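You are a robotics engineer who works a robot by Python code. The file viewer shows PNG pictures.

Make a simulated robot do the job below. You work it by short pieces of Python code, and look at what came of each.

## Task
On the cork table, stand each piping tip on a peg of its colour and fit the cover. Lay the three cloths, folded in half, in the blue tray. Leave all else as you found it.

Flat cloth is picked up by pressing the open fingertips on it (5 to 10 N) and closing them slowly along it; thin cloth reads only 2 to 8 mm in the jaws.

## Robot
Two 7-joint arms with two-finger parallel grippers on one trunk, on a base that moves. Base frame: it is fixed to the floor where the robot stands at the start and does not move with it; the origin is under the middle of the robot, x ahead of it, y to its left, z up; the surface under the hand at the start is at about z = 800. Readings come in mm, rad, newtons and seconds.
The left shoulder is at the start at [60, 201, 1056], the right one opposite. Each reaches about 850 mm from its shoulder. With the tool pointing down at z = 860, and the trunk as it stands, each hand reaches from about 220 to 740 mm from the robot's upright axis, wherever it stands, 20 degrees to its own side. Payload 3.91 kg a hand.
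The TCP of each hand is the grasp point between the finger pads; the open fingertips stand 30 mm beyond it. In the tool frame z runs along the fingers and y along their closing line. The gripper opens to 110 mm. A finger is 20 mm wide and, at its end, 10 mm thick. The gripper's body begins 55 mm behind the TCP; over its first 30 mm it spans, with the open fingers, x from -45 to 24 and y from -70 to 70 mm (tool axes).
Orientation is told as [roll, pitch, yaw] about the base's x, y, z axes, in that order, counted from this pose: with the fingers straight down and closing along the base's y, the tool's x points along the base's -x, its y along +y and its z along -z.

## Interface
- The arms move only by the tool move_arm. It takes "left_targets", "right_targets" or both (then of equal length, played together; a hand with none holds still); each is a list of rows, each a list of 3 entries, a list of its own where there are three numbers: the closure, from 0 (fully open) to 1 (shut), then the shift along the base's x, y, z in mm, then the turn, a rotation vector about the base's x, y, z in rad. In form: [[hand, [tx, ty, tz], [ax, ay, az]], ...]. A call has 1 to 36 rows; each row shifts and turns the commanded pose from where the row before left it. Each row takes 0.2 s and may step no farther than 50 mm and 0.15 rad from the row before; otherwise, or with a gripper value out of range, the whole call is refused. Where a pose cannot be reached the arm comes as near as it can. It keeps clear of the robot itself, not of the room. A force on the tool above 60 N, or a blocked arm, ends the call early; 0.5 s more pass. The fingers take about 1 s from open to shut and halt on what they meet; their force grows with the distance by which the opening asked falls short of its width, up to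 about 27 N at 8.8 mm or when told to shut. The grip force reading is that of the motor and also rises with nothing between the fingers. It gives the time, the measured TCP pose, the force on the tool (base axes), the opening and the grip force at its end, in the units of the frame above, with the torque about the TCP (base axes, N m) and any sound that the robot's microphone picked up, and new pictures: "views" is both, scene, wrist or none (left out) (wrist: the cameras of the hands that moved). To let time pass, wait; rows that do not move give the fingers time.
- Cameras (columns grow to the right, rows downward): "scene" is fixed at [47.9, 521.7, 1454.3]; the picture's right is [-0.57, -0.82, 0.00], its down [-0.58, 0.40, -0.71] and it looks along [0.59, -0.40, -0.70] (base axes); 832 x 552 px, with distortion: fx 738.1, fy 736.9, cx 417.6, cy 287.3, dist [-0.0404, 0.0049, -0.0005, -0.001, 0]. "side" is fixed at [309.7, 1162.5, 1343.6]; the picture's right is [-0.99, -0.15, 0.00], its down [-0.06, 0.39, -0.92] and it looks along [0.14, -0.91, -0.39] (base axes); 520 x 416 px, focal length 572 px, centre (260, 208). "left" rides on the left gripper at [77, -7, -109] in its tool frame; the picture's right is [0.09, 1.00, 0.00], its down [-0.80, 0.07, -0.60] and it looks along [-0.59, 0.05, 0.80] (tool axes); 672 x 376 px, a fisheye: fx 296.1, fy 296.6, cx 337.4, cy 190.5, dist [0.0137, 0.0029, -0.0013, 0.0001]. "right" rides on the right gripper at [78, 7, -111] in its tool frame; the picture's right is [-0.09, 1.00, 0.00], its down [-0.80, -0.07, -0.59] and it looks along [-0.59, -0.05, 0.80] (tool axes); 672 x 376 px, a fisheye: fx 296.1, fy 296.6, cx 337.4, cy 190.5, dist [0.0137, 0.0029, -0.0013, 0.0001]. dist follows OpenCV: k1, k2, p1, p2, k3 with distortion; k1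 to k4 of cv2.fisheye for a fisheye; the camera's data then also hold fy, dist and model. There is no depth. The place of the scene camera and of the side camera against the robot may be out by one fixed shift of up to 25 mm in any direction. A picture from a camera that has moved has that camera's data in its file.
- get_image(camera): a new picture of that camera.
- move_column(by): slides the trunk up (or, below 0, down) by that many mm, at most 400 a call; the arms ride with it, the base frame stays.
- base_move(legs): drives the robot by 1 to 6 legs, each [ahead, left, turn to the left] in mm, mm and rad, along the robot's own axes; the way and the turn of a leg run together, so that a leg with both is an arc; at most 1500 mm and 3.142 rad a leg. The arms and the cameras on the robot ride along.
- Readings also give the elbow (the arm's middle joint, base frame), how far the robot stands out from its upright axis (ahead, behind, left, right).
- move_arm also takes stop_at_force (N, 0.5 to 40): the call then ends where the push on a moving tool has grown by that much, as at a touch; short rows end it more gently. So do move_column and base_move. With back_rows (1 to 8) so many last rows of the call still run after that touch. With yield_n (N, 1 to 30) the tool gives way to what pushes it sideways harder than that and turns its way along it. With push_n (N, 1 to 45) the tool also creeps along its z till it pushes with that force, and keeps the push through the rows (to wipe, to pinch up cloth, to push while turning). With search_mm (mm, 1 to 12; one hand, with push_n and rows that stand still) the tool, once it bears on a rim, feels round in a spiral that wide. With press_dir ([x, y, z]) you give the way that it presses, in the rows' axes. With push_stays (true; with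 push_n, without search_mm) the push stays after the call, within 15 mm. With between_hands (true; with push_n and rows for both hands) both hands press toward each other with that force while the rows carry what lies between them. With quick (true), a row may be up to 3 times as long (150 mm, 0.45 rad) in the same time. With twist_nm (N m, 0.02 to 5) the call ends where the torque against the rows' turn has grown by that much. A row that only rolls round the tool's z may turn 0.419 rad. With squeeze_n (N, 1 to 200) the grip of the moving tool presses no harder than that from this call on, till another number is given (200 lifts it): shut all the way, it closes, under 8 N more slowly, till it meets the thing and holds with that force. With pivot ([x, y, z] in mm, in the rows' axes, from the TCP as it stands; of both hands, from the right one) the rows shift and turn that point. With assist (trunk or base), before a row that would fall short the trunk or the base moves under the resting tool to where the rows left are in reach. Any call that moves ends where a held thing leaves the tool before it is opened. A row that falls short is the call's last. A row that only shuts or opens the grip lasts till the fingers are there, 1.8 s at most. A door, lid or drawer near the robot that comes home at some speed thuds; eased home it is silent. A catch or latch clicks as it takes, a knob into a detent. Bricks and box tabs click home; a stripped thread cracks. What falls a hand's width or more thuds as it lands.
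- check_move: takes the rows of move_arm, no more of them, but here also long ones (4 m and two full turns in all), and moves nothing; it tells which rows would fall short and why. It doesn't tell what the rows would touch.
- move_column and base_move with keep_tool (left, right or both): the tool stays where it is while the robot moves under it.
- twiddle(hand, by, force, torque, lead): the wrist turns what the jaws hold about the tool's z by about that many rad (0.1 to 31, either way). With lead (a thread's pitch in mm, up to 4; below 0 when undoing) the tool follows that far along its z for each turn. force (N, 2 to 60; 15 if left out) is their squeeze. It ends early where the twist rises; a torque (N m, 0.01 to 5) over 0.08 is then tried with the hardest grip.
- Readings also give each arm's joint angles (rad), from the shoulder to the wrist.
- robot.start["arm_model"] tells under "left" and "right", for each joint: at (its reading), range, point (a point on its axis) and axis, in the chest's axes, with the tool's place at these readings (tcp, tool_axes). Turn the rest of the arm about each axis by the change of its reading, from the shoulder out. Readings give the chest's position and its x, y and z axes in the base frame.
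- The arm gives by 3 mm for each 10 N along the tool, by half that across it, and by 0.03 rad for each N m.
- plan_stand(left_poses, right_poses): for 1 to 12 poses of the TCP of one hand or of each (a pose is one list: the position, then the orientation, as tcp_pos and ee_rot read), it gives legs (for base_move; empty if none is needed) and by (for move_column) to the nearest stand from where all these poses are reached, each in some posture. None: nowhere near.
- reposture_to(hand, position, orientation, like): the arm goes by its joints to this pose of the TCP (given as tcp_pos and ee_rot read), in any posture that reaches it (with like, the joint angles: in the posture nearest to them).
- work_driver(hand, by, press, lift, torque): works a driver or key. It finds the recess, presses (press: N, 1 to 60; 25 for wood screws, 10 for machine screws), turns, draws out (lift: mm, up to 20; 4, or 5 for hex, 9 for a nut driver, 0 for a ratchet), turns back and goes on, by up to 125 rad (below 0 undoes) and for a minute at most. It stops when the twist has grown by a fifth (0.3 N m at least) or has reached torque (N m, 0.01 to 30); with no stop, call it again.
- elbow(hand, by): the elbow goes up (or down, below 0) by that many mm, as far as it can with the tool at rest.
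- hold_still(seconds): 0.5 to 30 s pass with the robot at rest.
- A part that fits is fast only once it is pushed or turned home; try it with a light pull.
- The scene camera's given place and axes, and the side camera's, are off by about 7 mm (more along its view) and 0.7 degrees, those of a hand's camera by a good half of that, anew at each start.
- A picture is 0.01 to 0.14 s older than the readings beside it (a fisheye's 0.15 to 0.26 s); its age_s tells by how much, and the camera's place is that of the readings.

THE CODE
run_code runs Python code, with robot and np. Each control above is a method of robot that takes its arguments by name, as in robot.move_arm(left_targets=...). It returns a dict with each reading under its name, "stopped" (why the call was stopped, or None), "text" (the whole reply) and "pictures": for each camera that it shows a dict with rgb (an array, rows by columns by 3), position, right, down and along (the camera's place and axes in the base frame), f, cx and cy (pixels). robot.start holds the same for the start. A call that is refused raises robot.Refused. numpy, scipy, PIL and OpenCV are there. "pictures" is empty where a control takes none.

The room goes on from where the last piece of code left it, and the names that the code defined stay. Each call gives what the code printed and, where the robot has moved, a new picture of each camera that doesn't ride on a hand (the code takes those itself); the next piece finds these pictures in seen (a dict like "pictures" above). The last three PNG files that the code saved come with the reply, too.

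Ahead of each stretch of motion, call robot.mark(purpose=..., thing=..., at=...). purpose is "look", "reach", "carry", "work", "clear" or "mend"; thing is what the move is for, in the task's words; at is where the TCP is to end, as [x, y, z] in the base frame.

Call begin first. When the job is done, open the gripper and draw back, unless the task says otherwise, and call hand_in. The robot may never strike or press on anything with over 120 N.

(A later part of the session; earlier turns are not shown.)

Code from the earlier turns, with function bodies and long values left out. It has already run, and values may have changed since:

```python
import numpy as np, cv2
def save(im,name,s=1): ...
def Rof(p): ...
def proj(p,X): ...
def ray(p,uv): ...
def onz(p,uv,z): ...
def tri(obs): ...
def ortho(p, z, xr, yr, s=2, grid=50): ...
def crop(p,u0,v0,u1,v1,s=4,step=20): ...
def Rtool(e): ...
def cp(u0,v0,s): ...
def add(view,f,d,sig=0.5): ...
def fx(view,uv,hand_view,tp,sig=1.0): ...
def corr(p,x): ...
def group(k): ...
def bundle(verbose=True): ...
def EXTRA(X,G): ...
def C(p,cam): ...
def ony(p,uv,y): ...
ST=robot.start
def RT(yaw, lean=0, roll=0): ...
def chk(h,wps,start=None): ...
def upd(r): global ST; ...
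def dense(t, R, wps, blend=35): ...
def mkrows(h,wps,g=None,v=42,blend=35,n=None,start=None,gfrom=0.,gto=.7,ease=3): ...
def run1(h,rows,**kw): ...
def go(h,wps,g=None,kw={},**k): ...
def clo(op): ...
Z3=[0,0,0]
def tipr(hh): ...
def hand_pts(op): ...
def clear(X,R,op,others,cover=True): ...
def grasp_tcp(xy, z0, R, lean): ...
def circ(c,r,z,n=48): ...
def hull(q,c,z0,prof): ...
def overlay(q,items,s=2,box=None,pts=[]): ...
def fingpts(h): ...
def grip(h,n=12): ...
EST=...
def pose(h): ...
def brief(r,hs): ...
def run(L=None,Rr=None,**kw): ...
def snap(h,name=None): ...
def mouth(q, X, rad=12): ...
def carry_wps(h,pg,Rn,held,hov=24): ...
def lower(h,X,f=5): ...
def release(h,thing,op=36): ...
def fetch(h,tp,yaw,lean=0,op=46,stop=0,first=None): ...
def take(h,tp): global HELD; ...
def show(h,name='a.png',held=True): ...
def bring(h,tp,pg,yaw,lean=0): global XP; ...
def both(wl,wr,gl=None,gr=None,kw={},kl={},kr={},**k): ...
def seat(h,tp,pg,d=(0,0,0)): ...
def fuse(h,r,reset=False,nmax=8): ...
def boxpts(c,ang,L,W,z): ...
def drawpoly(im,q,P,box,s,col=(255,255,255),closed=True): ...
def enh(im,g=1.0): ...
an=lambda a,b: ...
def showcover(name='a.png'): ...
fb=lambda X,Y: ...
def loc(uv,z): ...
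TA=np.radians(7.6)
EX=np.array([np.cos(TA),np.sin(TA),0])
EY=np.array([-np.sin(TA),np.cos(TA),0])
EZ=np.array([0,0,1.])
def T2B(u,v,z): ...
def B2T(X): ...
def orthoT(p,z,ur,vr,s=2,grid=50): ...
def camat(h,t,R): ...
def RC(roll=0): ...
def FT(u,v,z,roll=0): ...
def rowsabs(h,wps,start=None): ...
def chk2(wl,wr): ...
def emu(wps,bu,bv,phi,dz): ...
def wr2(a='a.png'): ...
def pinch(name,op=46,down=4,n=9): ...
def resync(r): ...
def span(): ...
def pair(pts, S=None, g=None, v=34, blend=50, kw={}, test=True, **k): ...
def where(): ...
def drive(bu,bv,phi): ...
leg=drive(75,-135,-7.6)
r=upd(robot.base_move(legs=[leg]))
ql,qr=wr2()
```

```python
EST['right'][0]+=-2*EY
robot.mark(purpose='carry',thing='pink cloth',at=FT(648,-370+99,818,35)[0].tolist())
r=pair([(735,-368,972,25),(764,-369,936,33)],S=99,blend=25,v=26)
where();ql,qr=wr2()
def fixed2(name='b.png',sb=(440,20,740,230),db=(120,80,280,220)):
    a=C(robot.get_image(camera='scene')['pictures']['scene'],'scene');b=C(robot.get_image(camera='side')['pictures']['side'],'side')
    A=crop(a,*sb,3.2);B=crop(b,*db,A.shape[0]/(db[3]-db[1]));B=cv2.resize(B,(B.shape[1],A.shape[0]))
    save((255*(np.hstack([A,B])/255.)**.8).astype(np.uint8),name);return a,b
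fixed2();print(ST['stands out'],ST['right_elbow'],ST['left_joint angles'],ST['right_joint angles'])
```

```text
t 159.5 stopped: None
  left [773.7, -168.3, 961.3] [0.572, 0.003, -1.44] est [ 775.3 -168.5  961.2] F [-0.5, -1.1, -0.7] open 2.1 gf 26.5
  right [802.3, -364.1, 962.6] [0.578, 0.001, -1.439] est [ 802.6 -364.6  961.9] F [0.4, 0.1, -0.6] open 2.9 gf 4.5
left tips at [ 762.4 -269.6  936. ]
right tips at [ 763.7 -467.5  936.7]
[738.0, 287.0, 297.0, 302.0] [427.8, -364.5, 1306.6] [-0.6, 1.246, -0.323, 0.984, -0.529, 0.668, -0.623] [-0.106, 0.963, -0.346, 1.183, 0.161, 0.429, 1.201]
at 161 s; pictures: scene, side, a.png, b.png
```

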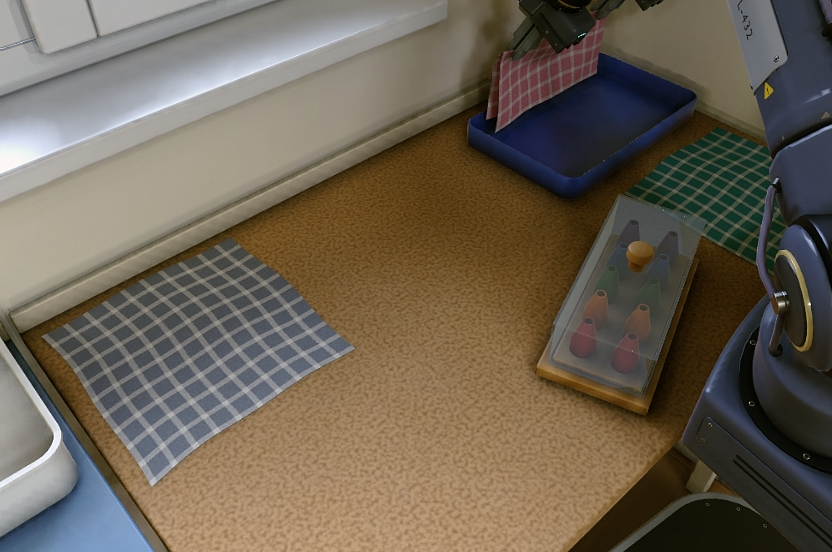

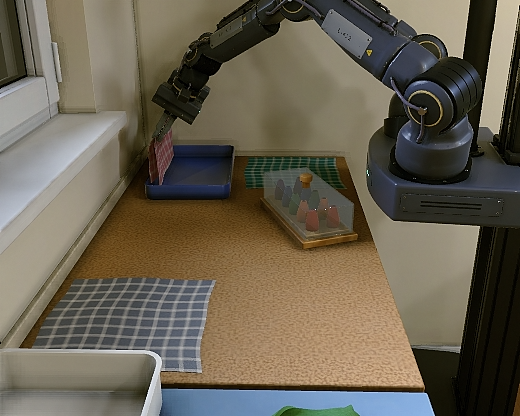

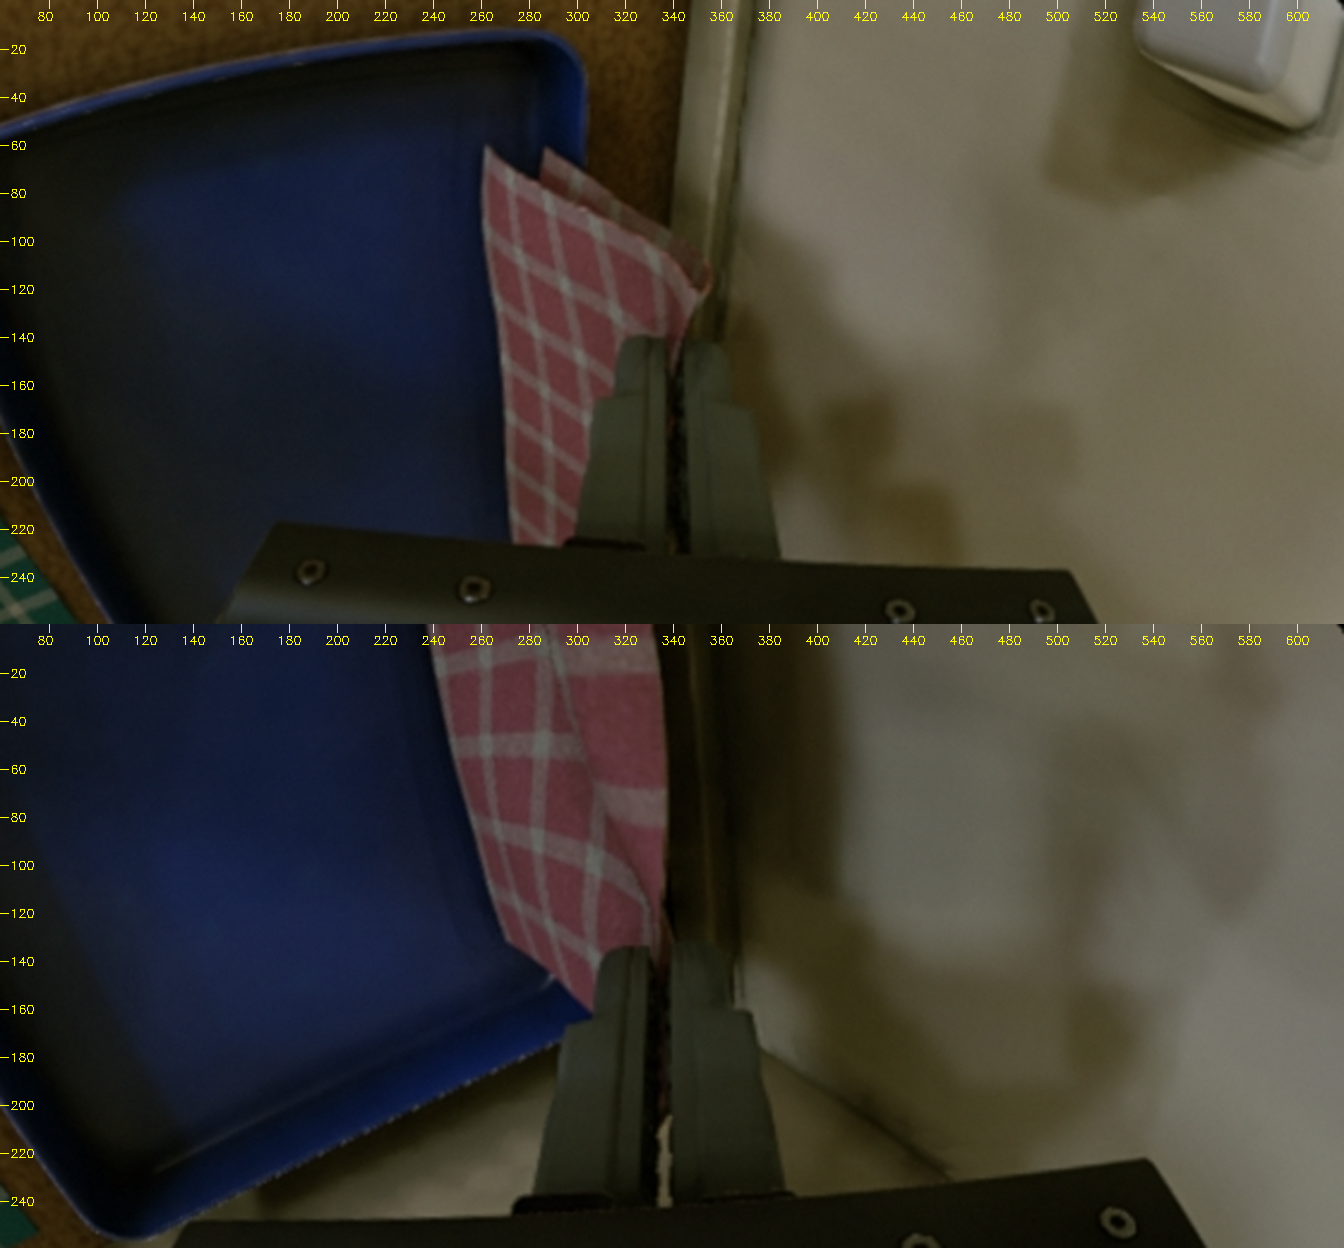

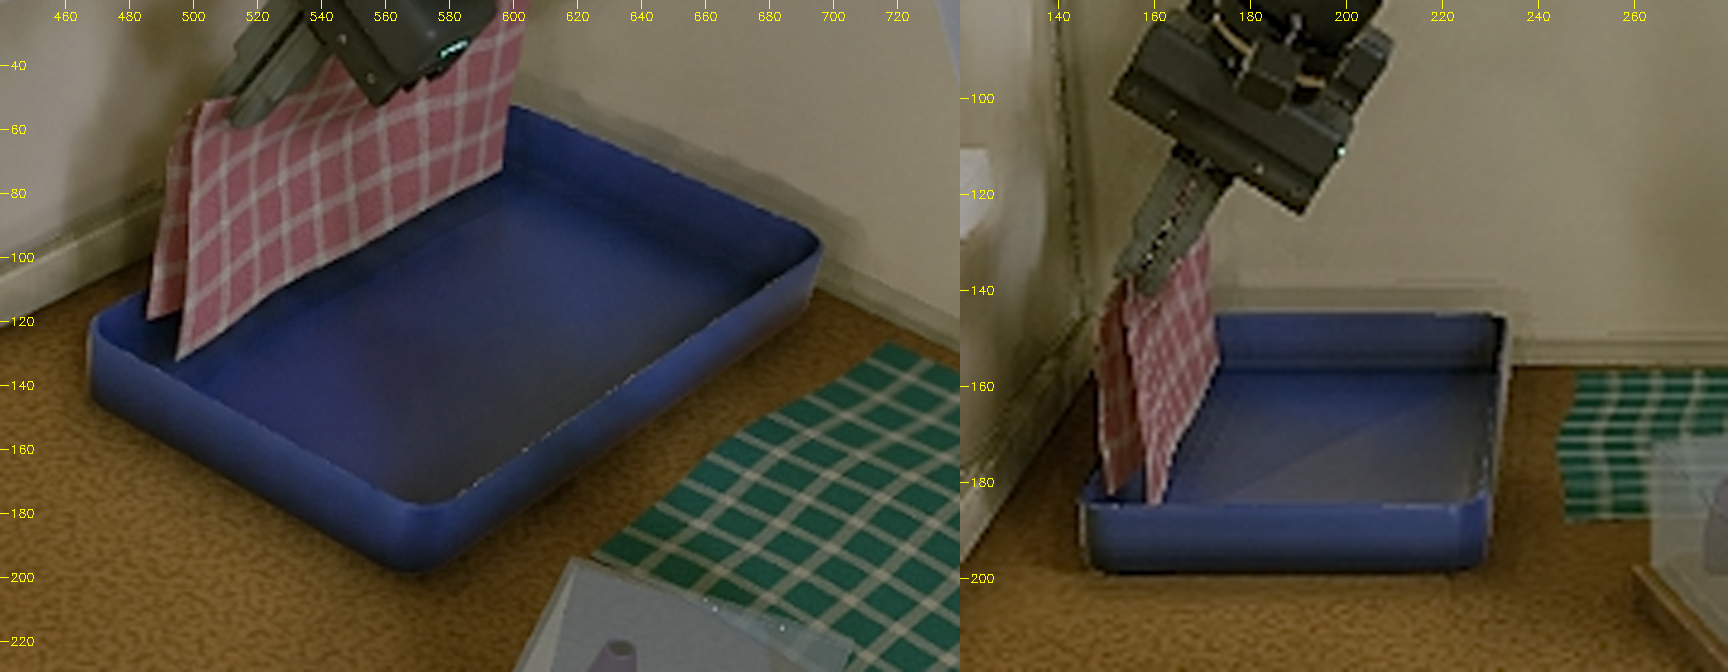

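```python
def pair(pts,S=None,g=None,v=34,blend=50,kw={},test=True,skew=0,**k):
    S=S or span()/2
    wl=[FT(p[0]-skew,p[1]+S,p[2],p[3]) for p in pts];wr=[FT(p[0]+skew,p[1]-S,p[2],p[3]) for p in pts]
    n=max(len(mkrows('left',wl,g,v=v,blend=blend,**k)),len(mkrows('right',wr,g,v=v,blend=blend,**k)))
    L=mkrows('left',wl,g,n=n,blend=blend,**k);R_=mkrows('right',wr,g,n=n,blend=blend,**k)
    if test:
        c=robot.check_move(left_targets=L,right_targets=R_)['text'];assert c=='every row is in reach',c
    return run(L=L,Rr=R_,**kw)
robot.mark(purpose='carry',thing='pink cloth',at=FT(638,-369+99,818,30)[0].tolist())
r=pair([(765,-369,917,33),(738,-369,904,33),(665,-369,838,31),(640,-369,818,30)],S=99,blend=10,v=13,skew=2)
where();ql,qr=wr2();fixed2()
```

```text
t 164.4 stopped: None
  left [653.6, -184.9, 842.4] [0.523, -0.003, -1.439] est [ 653.4 -185.1  843.5] F [0.3, -0.7, 0.3] open 2.1 gf 26.2
  right [682.8, -382.0, 842.8] [0.525, -0.003, -1.442] est [ 683.2 -381.3  843.6] F [0.1, -0.2, -0.2] open 2.9 gf 4.3
left tips at [ 638.1 -269.9  817.5]
right tips at [ 641.8 -468.4  817.6]
at 165 s; pictures: scene, side, a.png, b.png
```

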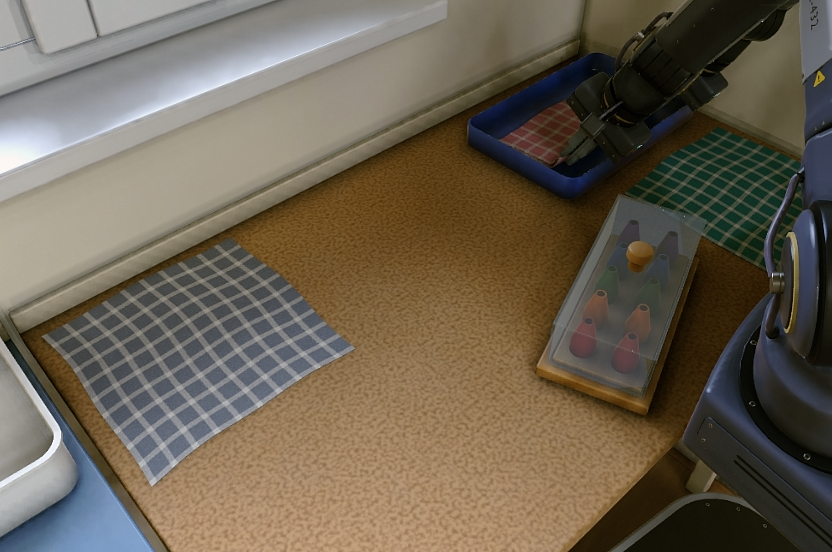

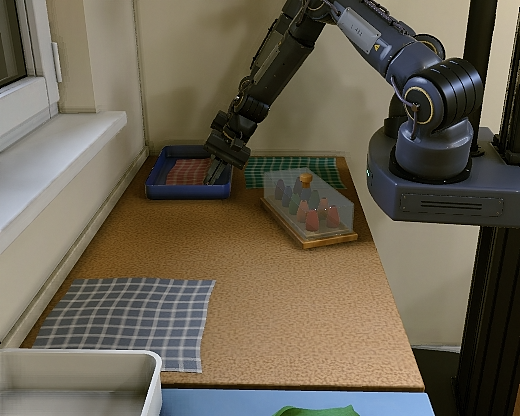

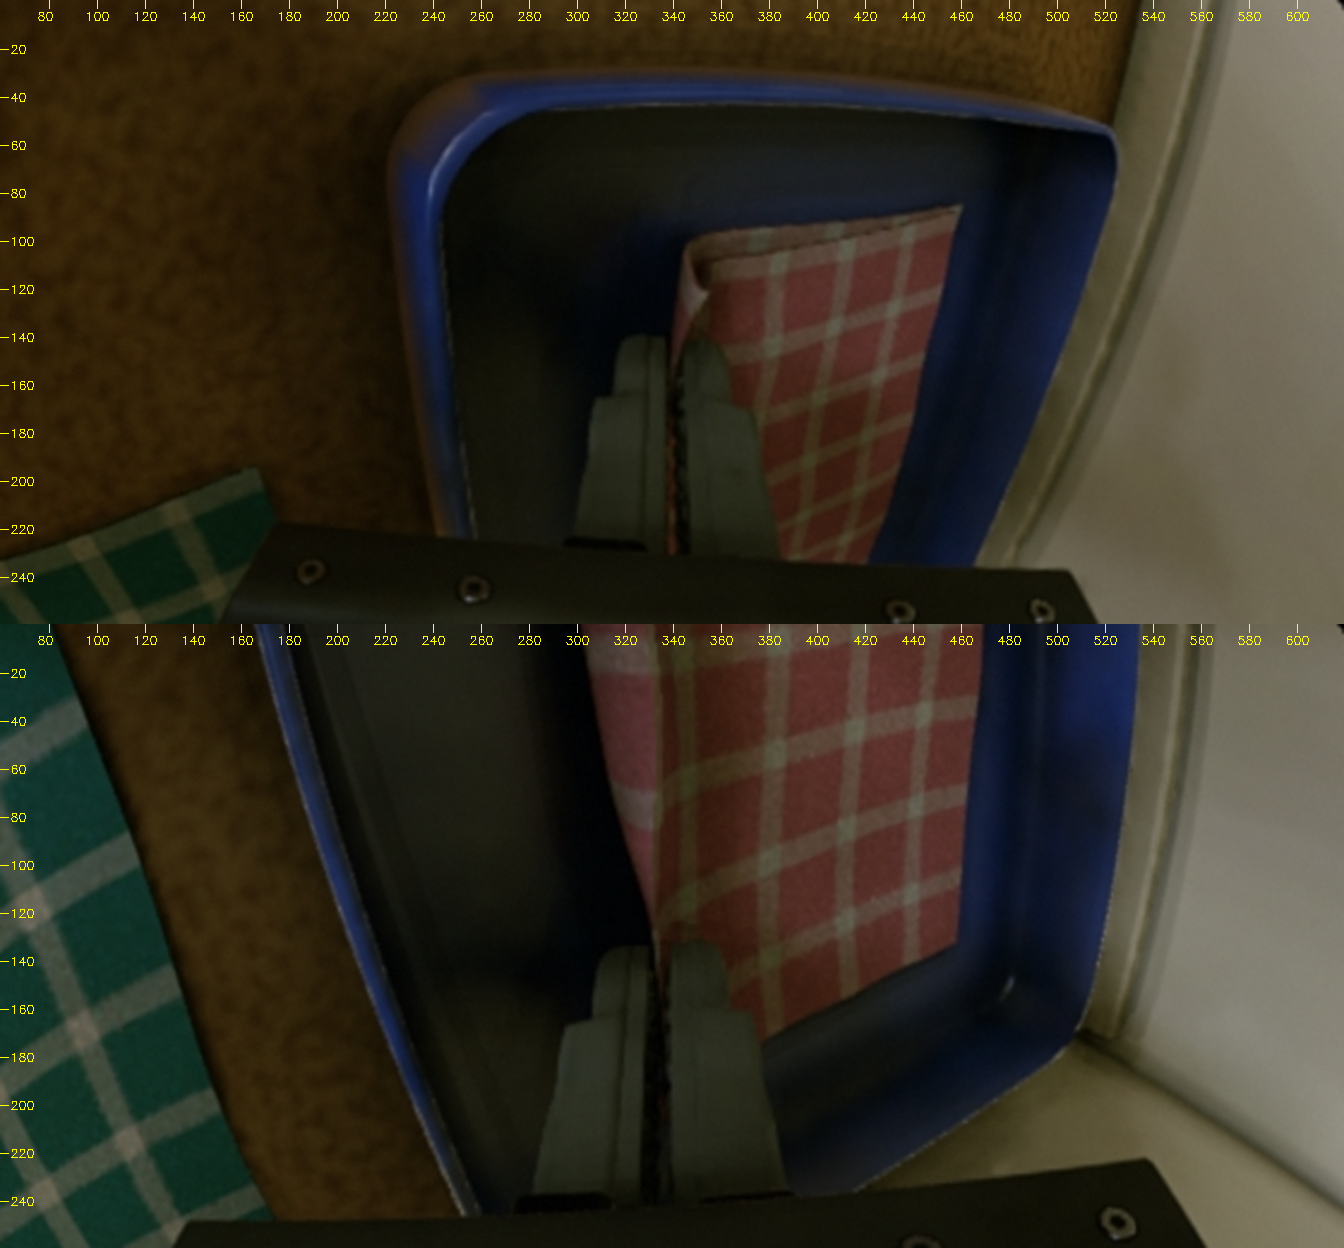

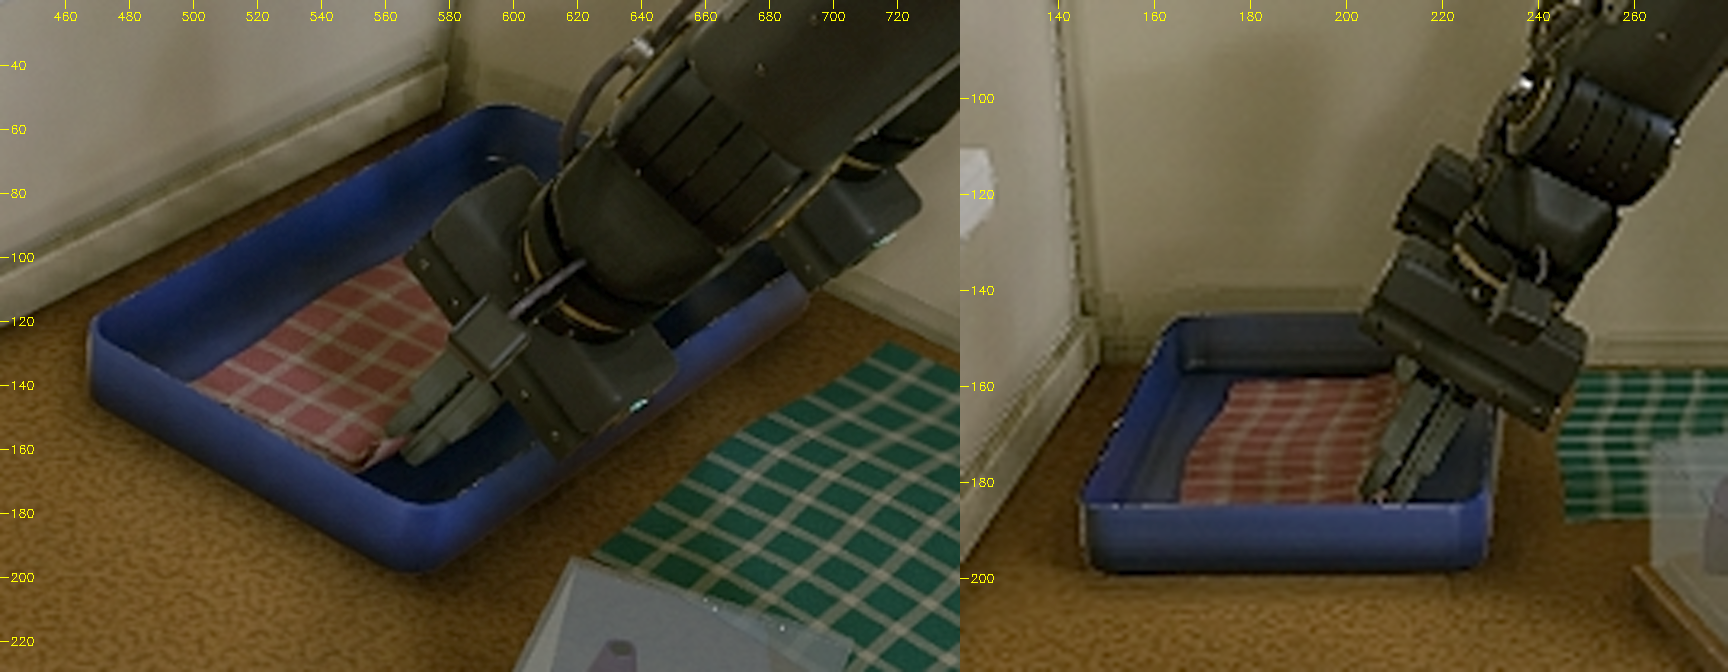

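```python
robot.mark(purpose='clear',thing='pink cloth',at=pose('left')[0].tolist())
run(L=[[clo(17),Z3,Z3]],Rr=[[clo(17),Z3,Z3]])
wl=[FT(598,-270,887,30),FT(470,-305,890,8),FT(413,-312,865,0),FT(413,-312,809,0)]
wr=[FT(602,-468,887,30),FT(470,-495,890,8),FT(414,-499,865,0),FT(414,-499,809,0)]
print(chk2(wl,wr))
robot.mark(purpose='reach',thing='green cloth',at=wl[-1][0].tolist())
both(wl,wr,clo(46),clo(46),v=28,blend=30,gfrom=.3,gto=.75)
where();ql,qr=wr2();a,b=fixed2()
save(np.hstack([orthoT(ql,801,(250,820),(-400,-180),2),orthoT(qr,801,(250,820),(-590,-380),2),orthoT(a,806,(250,820),(-590,-180),2)]),'c.png');print(ST['stands out'])
```

```text
t 165.3 stopped: None
  left [653.5, -185.3, 843.5] [0.523, -0.002, -1.439] est [ 653.4 -185.2  843.5] F [1.2, 0.2, 0.3] open 17.3 gf 0.1
  right [683.0, -382.3, 842.8] [0.525, -0.001, -1.442] est [ 683.1 -381.6  843.4] F [0.1, 0.3, -0.8] open 16.4 gf 0.0
every row is in reach
t 168.7 stopped: None
  left [449.4, -253.5, 837.5] [0.002, 0.001, -1.435] est [ 450.4 -254.4  838.7] F [0.8, 0.5, -0.4] open 46.4 gf 0.1
  right [474.5, -440.7, 838.4] [-0.003, 0.001, -1.436] est [ 476.  -440.   838.9] F [-0.5, 0.2, 0.1] open 45.6 gf 0.1
left tips at [ 412.8 -311.7  808.7]
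right tips at [ 413.6 -499.1  808.9]
[444.0, 287.0, 298.0, 364.0]
at 169 s; pictures: scene, side, a.png, b.png, c.png
```

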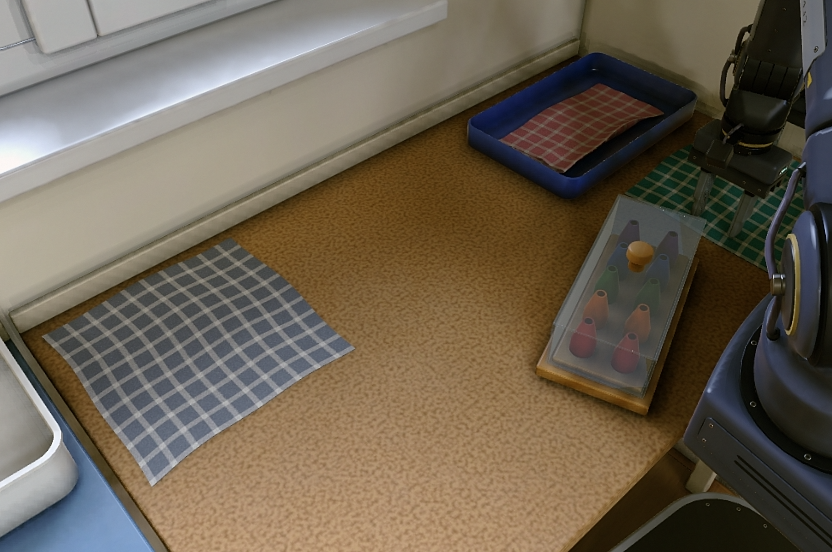

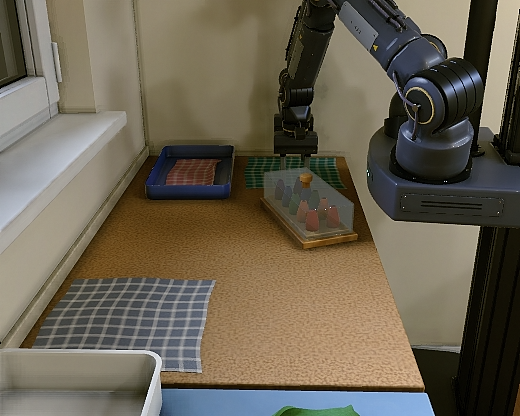

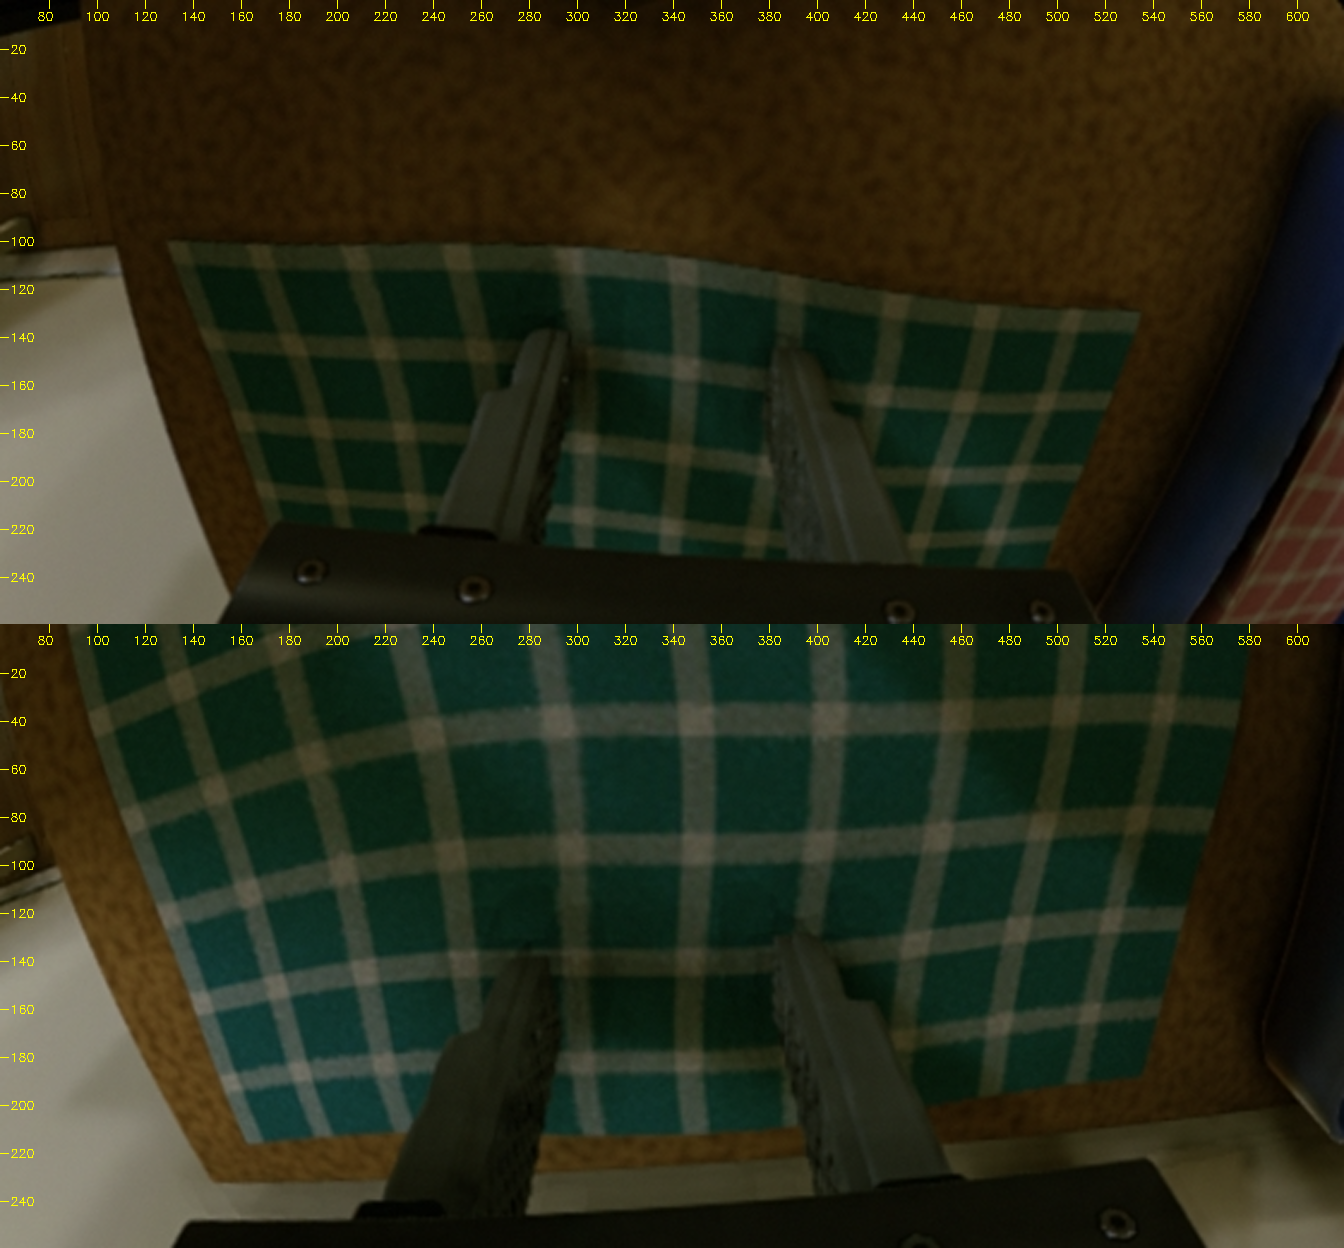

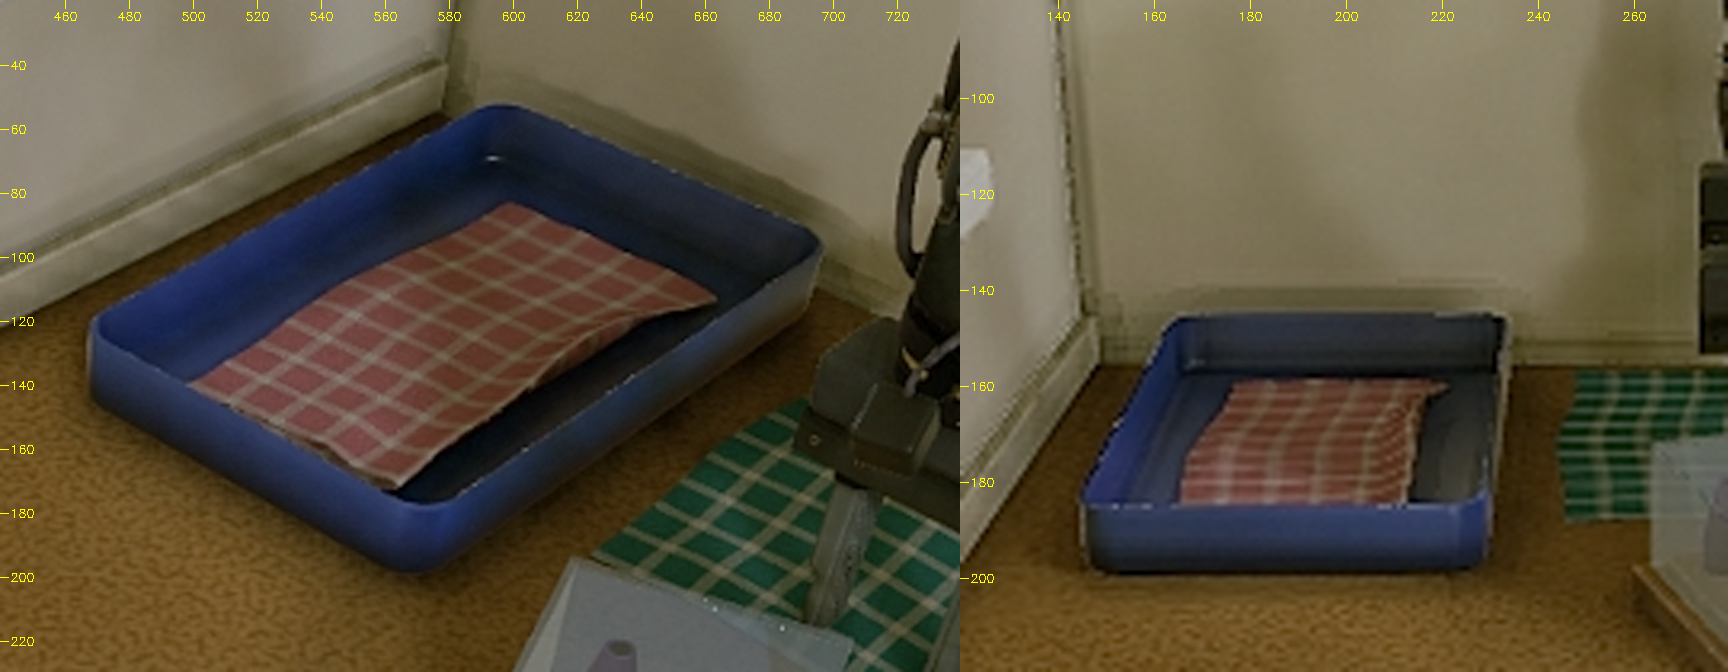

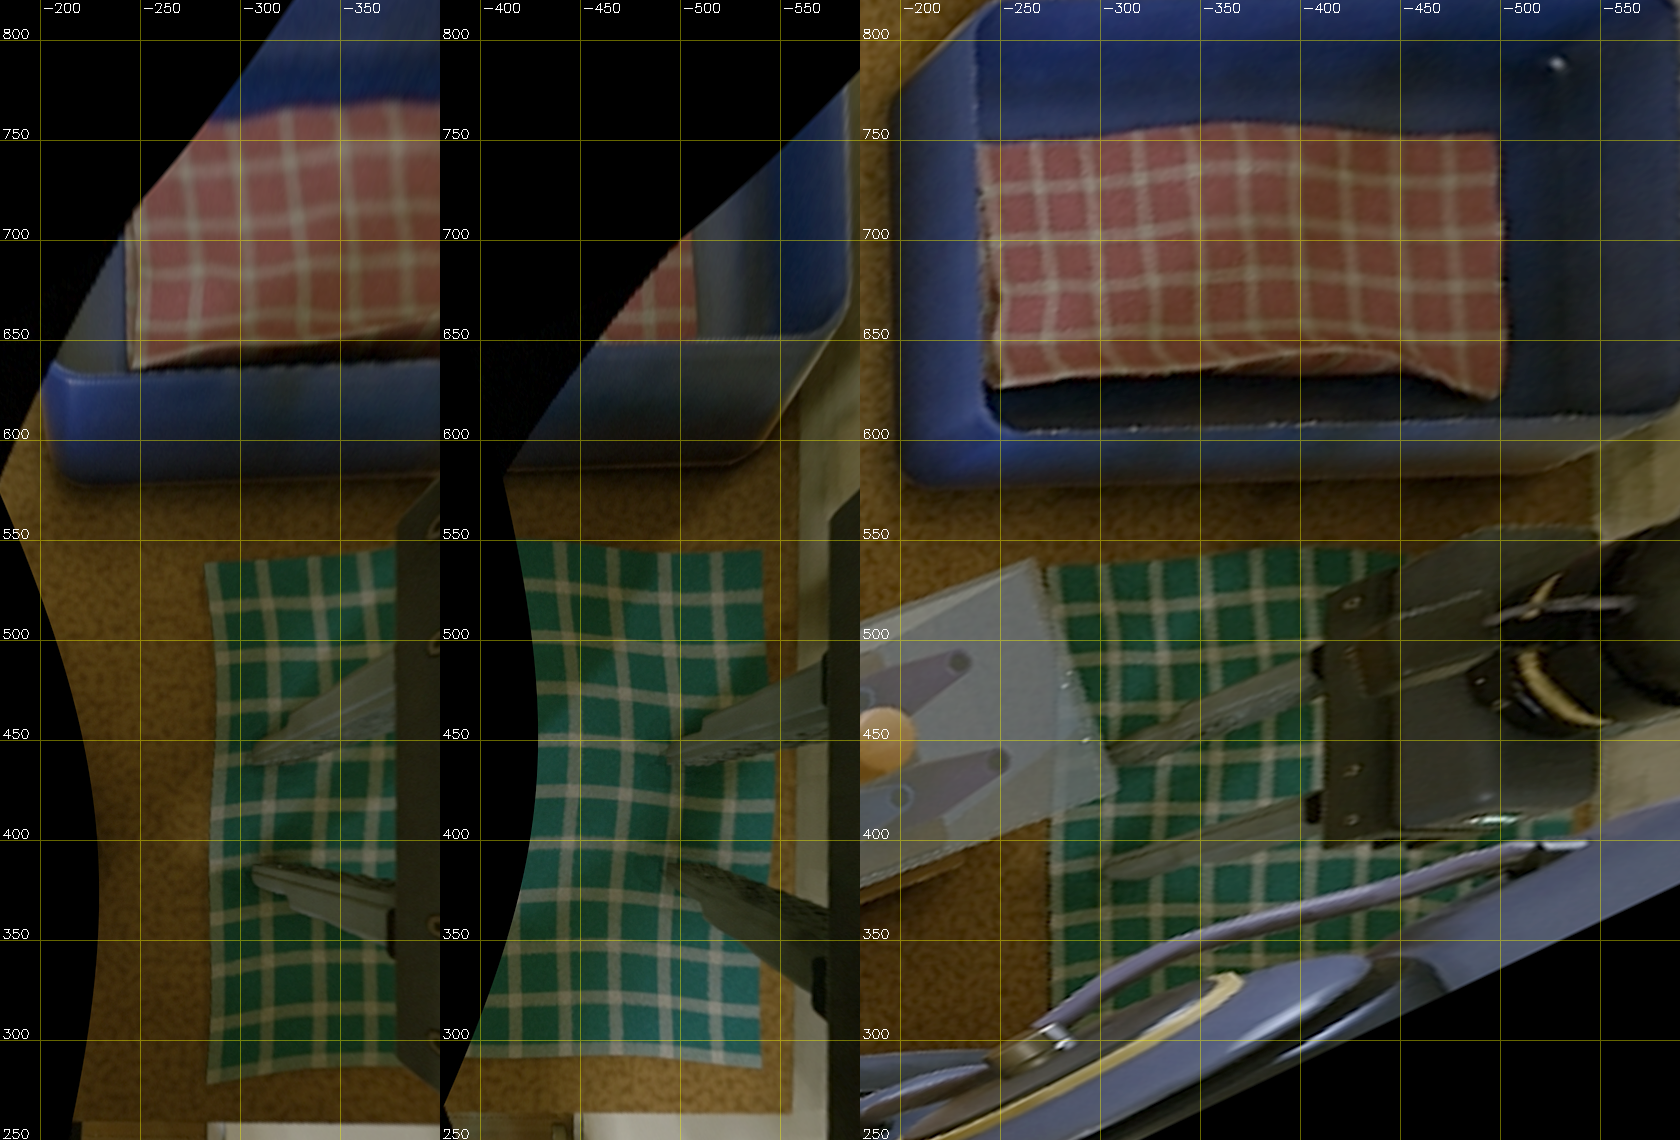

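```python
def pinch(name,dl=0,dr=0,op=46,down=4.5):
    robot.mark(purpose='work',thing=name,at=(pose('left')[0]+[0,0,-7]).tolist())
    c0=clo(op)
    rest=[[c0,Z3,Z3]]*3+[[clo(o),Z3,Z3] for o in(39.5,33,26.5,20,13.5)]+[[1,Z3,Z3]]*2
    return run(L=[[c0,(dl*EX-down*EZ).tolist(),Z3]]+rest,Rr=[[c0,(dr*EX-down*EZ).tolist(),Z3]]+rest,push_n=7,squeeze_n=200)
r=pinch('green cloth',0.5,4.0,down=3.5)
ql,qr=wr2();where()
```

```text
t 178.0 stopped: None
  left [451.6, -255.1, 830.3] [0.007, -0.002, -1.437] est [ 451.  -254.5  830.3] F [0.0, -0.1, 8.0] open 3.3 gf 3.0
  right [479.2, -439.3, 831.9] [0.0, 0.007, -1.439] est [ 479.8 -439.5  831.9] F [-1.5, 0.2, 6.4] open 3.7 gf 3.2
left tips at [ 413.4 -311.9  800.3]
right tips at [ 417.5 -499.   801.9]
at 178 s; pictures: scene, side, a.png
```

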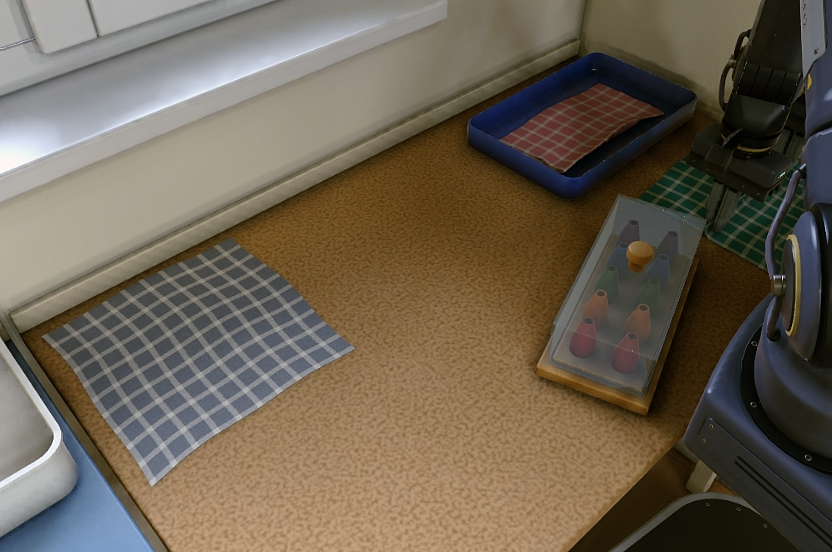

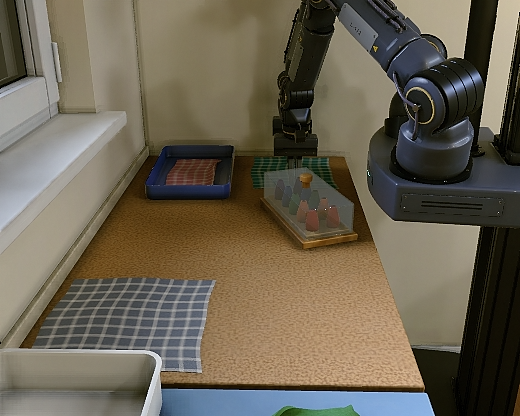

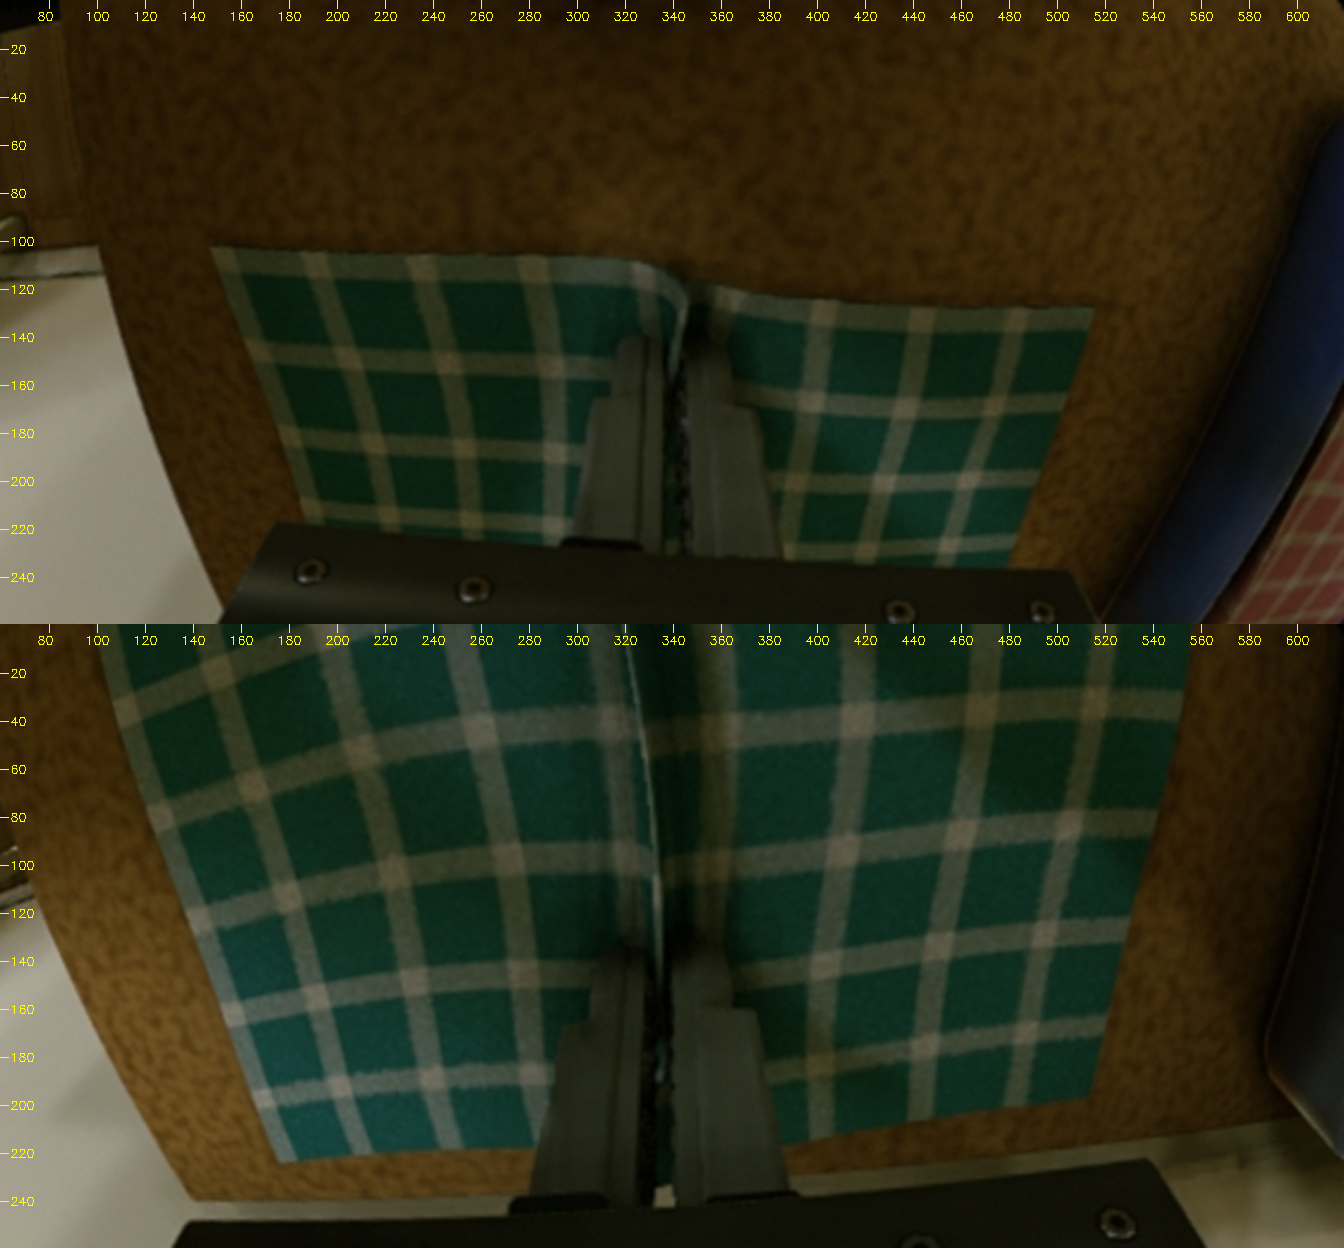

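```python
robot.mark(purpose='work',thing='green cloth',at=(pose('left')[0]+[0,0,1]).tolist())
rows=[[1,[0,0,3.2],Z3],[clo(8),Z3,Z3],[1,Z3,Z3]]
r=run(L=rows,Rr=rows)
ql,qr=wr2()
```

```text
t 180.1 stopped: None
  left [451.9, -256.0, 832.7] [0.0, 0.005, -1.435] est [ 451.1 -254.7  833.4] F [0.0, -0.6, 0.3] open 2.3 gf 26.7
  right [479.5, -439.2, 832.1] [-0.002, 0.005, -1.438] est [ 479.8 -439.4  834.7] F [0.0, 0.3, 0.1] open 2.2 gf 20.8
at 180 s; pictures: scene, side, a.png
```

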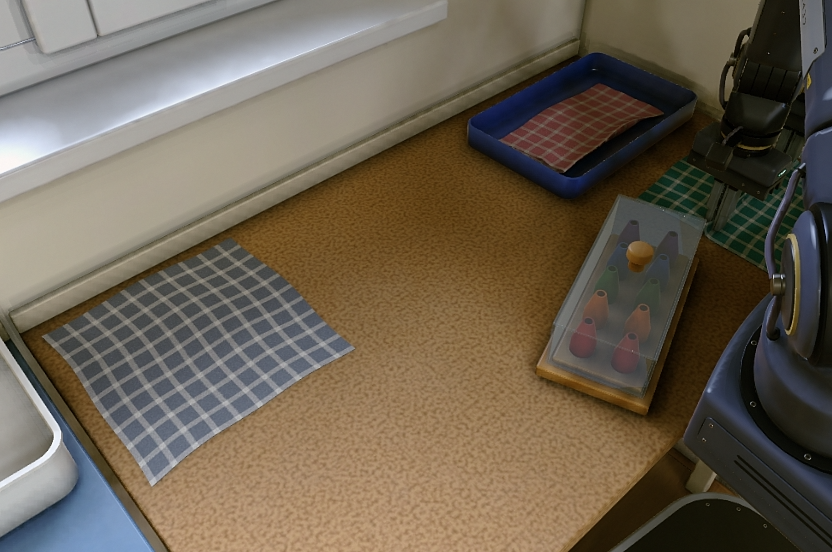

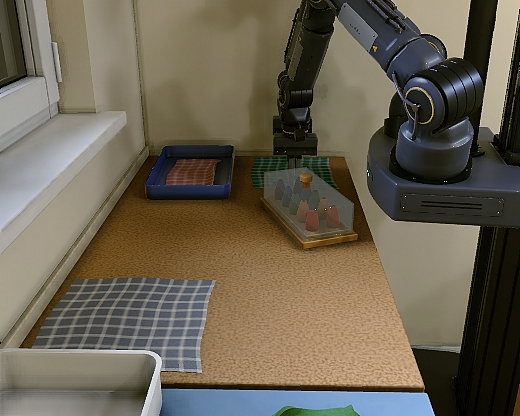

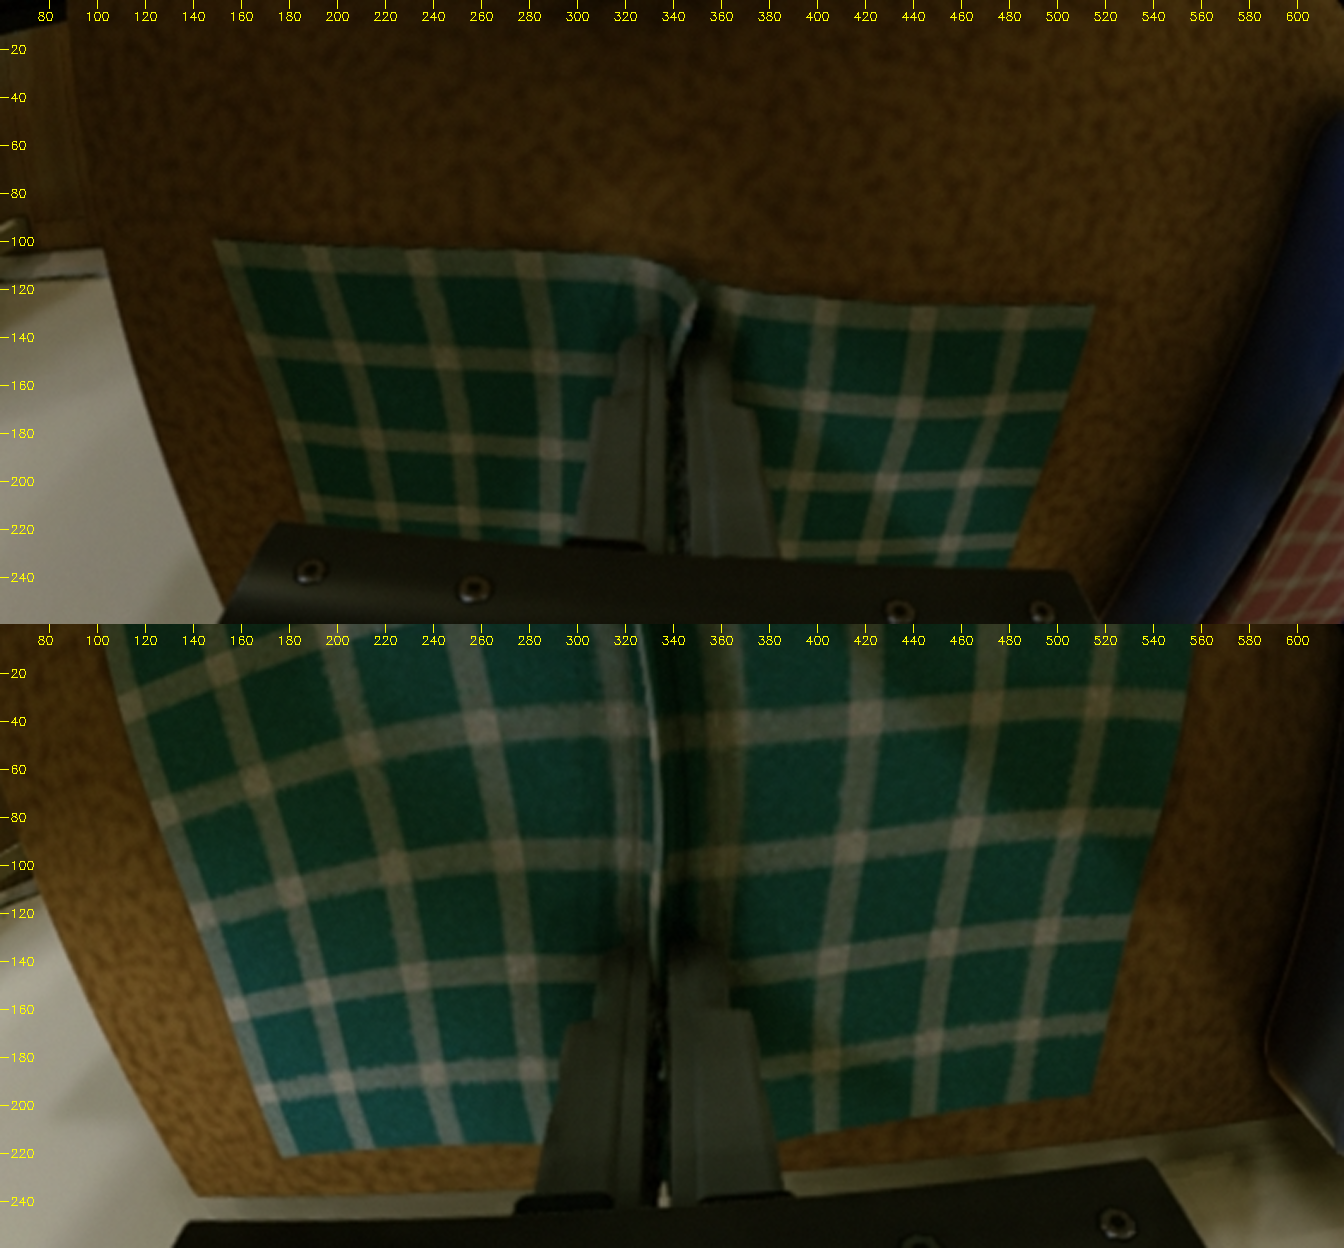

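```python
EST['right'][0][2]=833
robot.mark(purpose='carry',thing='green cloth',at=FT(636,-364+95,824,30)[0].tolist())
r=pair([(415.5,-405,978,0),(725,-364,978,26),(760,-364,943,33)],S=94.6,blend=45,v=28,skew=2)
where();ql,qr=wr2();fixed2()
```

```text
t 184.7 stopped: None
  left [770.8, -166.8, 967.0] [0.571, 0.002, -1.441] est [ 770.8 -168.7  968. ] F [-0.6, -2.2, 0.3] open 2.3 gf 26.7
  right [801.3, -352.1, 967.0] [0.567, 0.001, -1.434] est [ 800.  -355.5  968. ] F [0.2, 2.7, -0.1] open 2.2 gf 20.3
left tips at [ 758.  -269.1  942.8]
right tips at [ 762.2 -458.1  942.8]
at 186 s; pictures: scene, side, a.png, b.png
```

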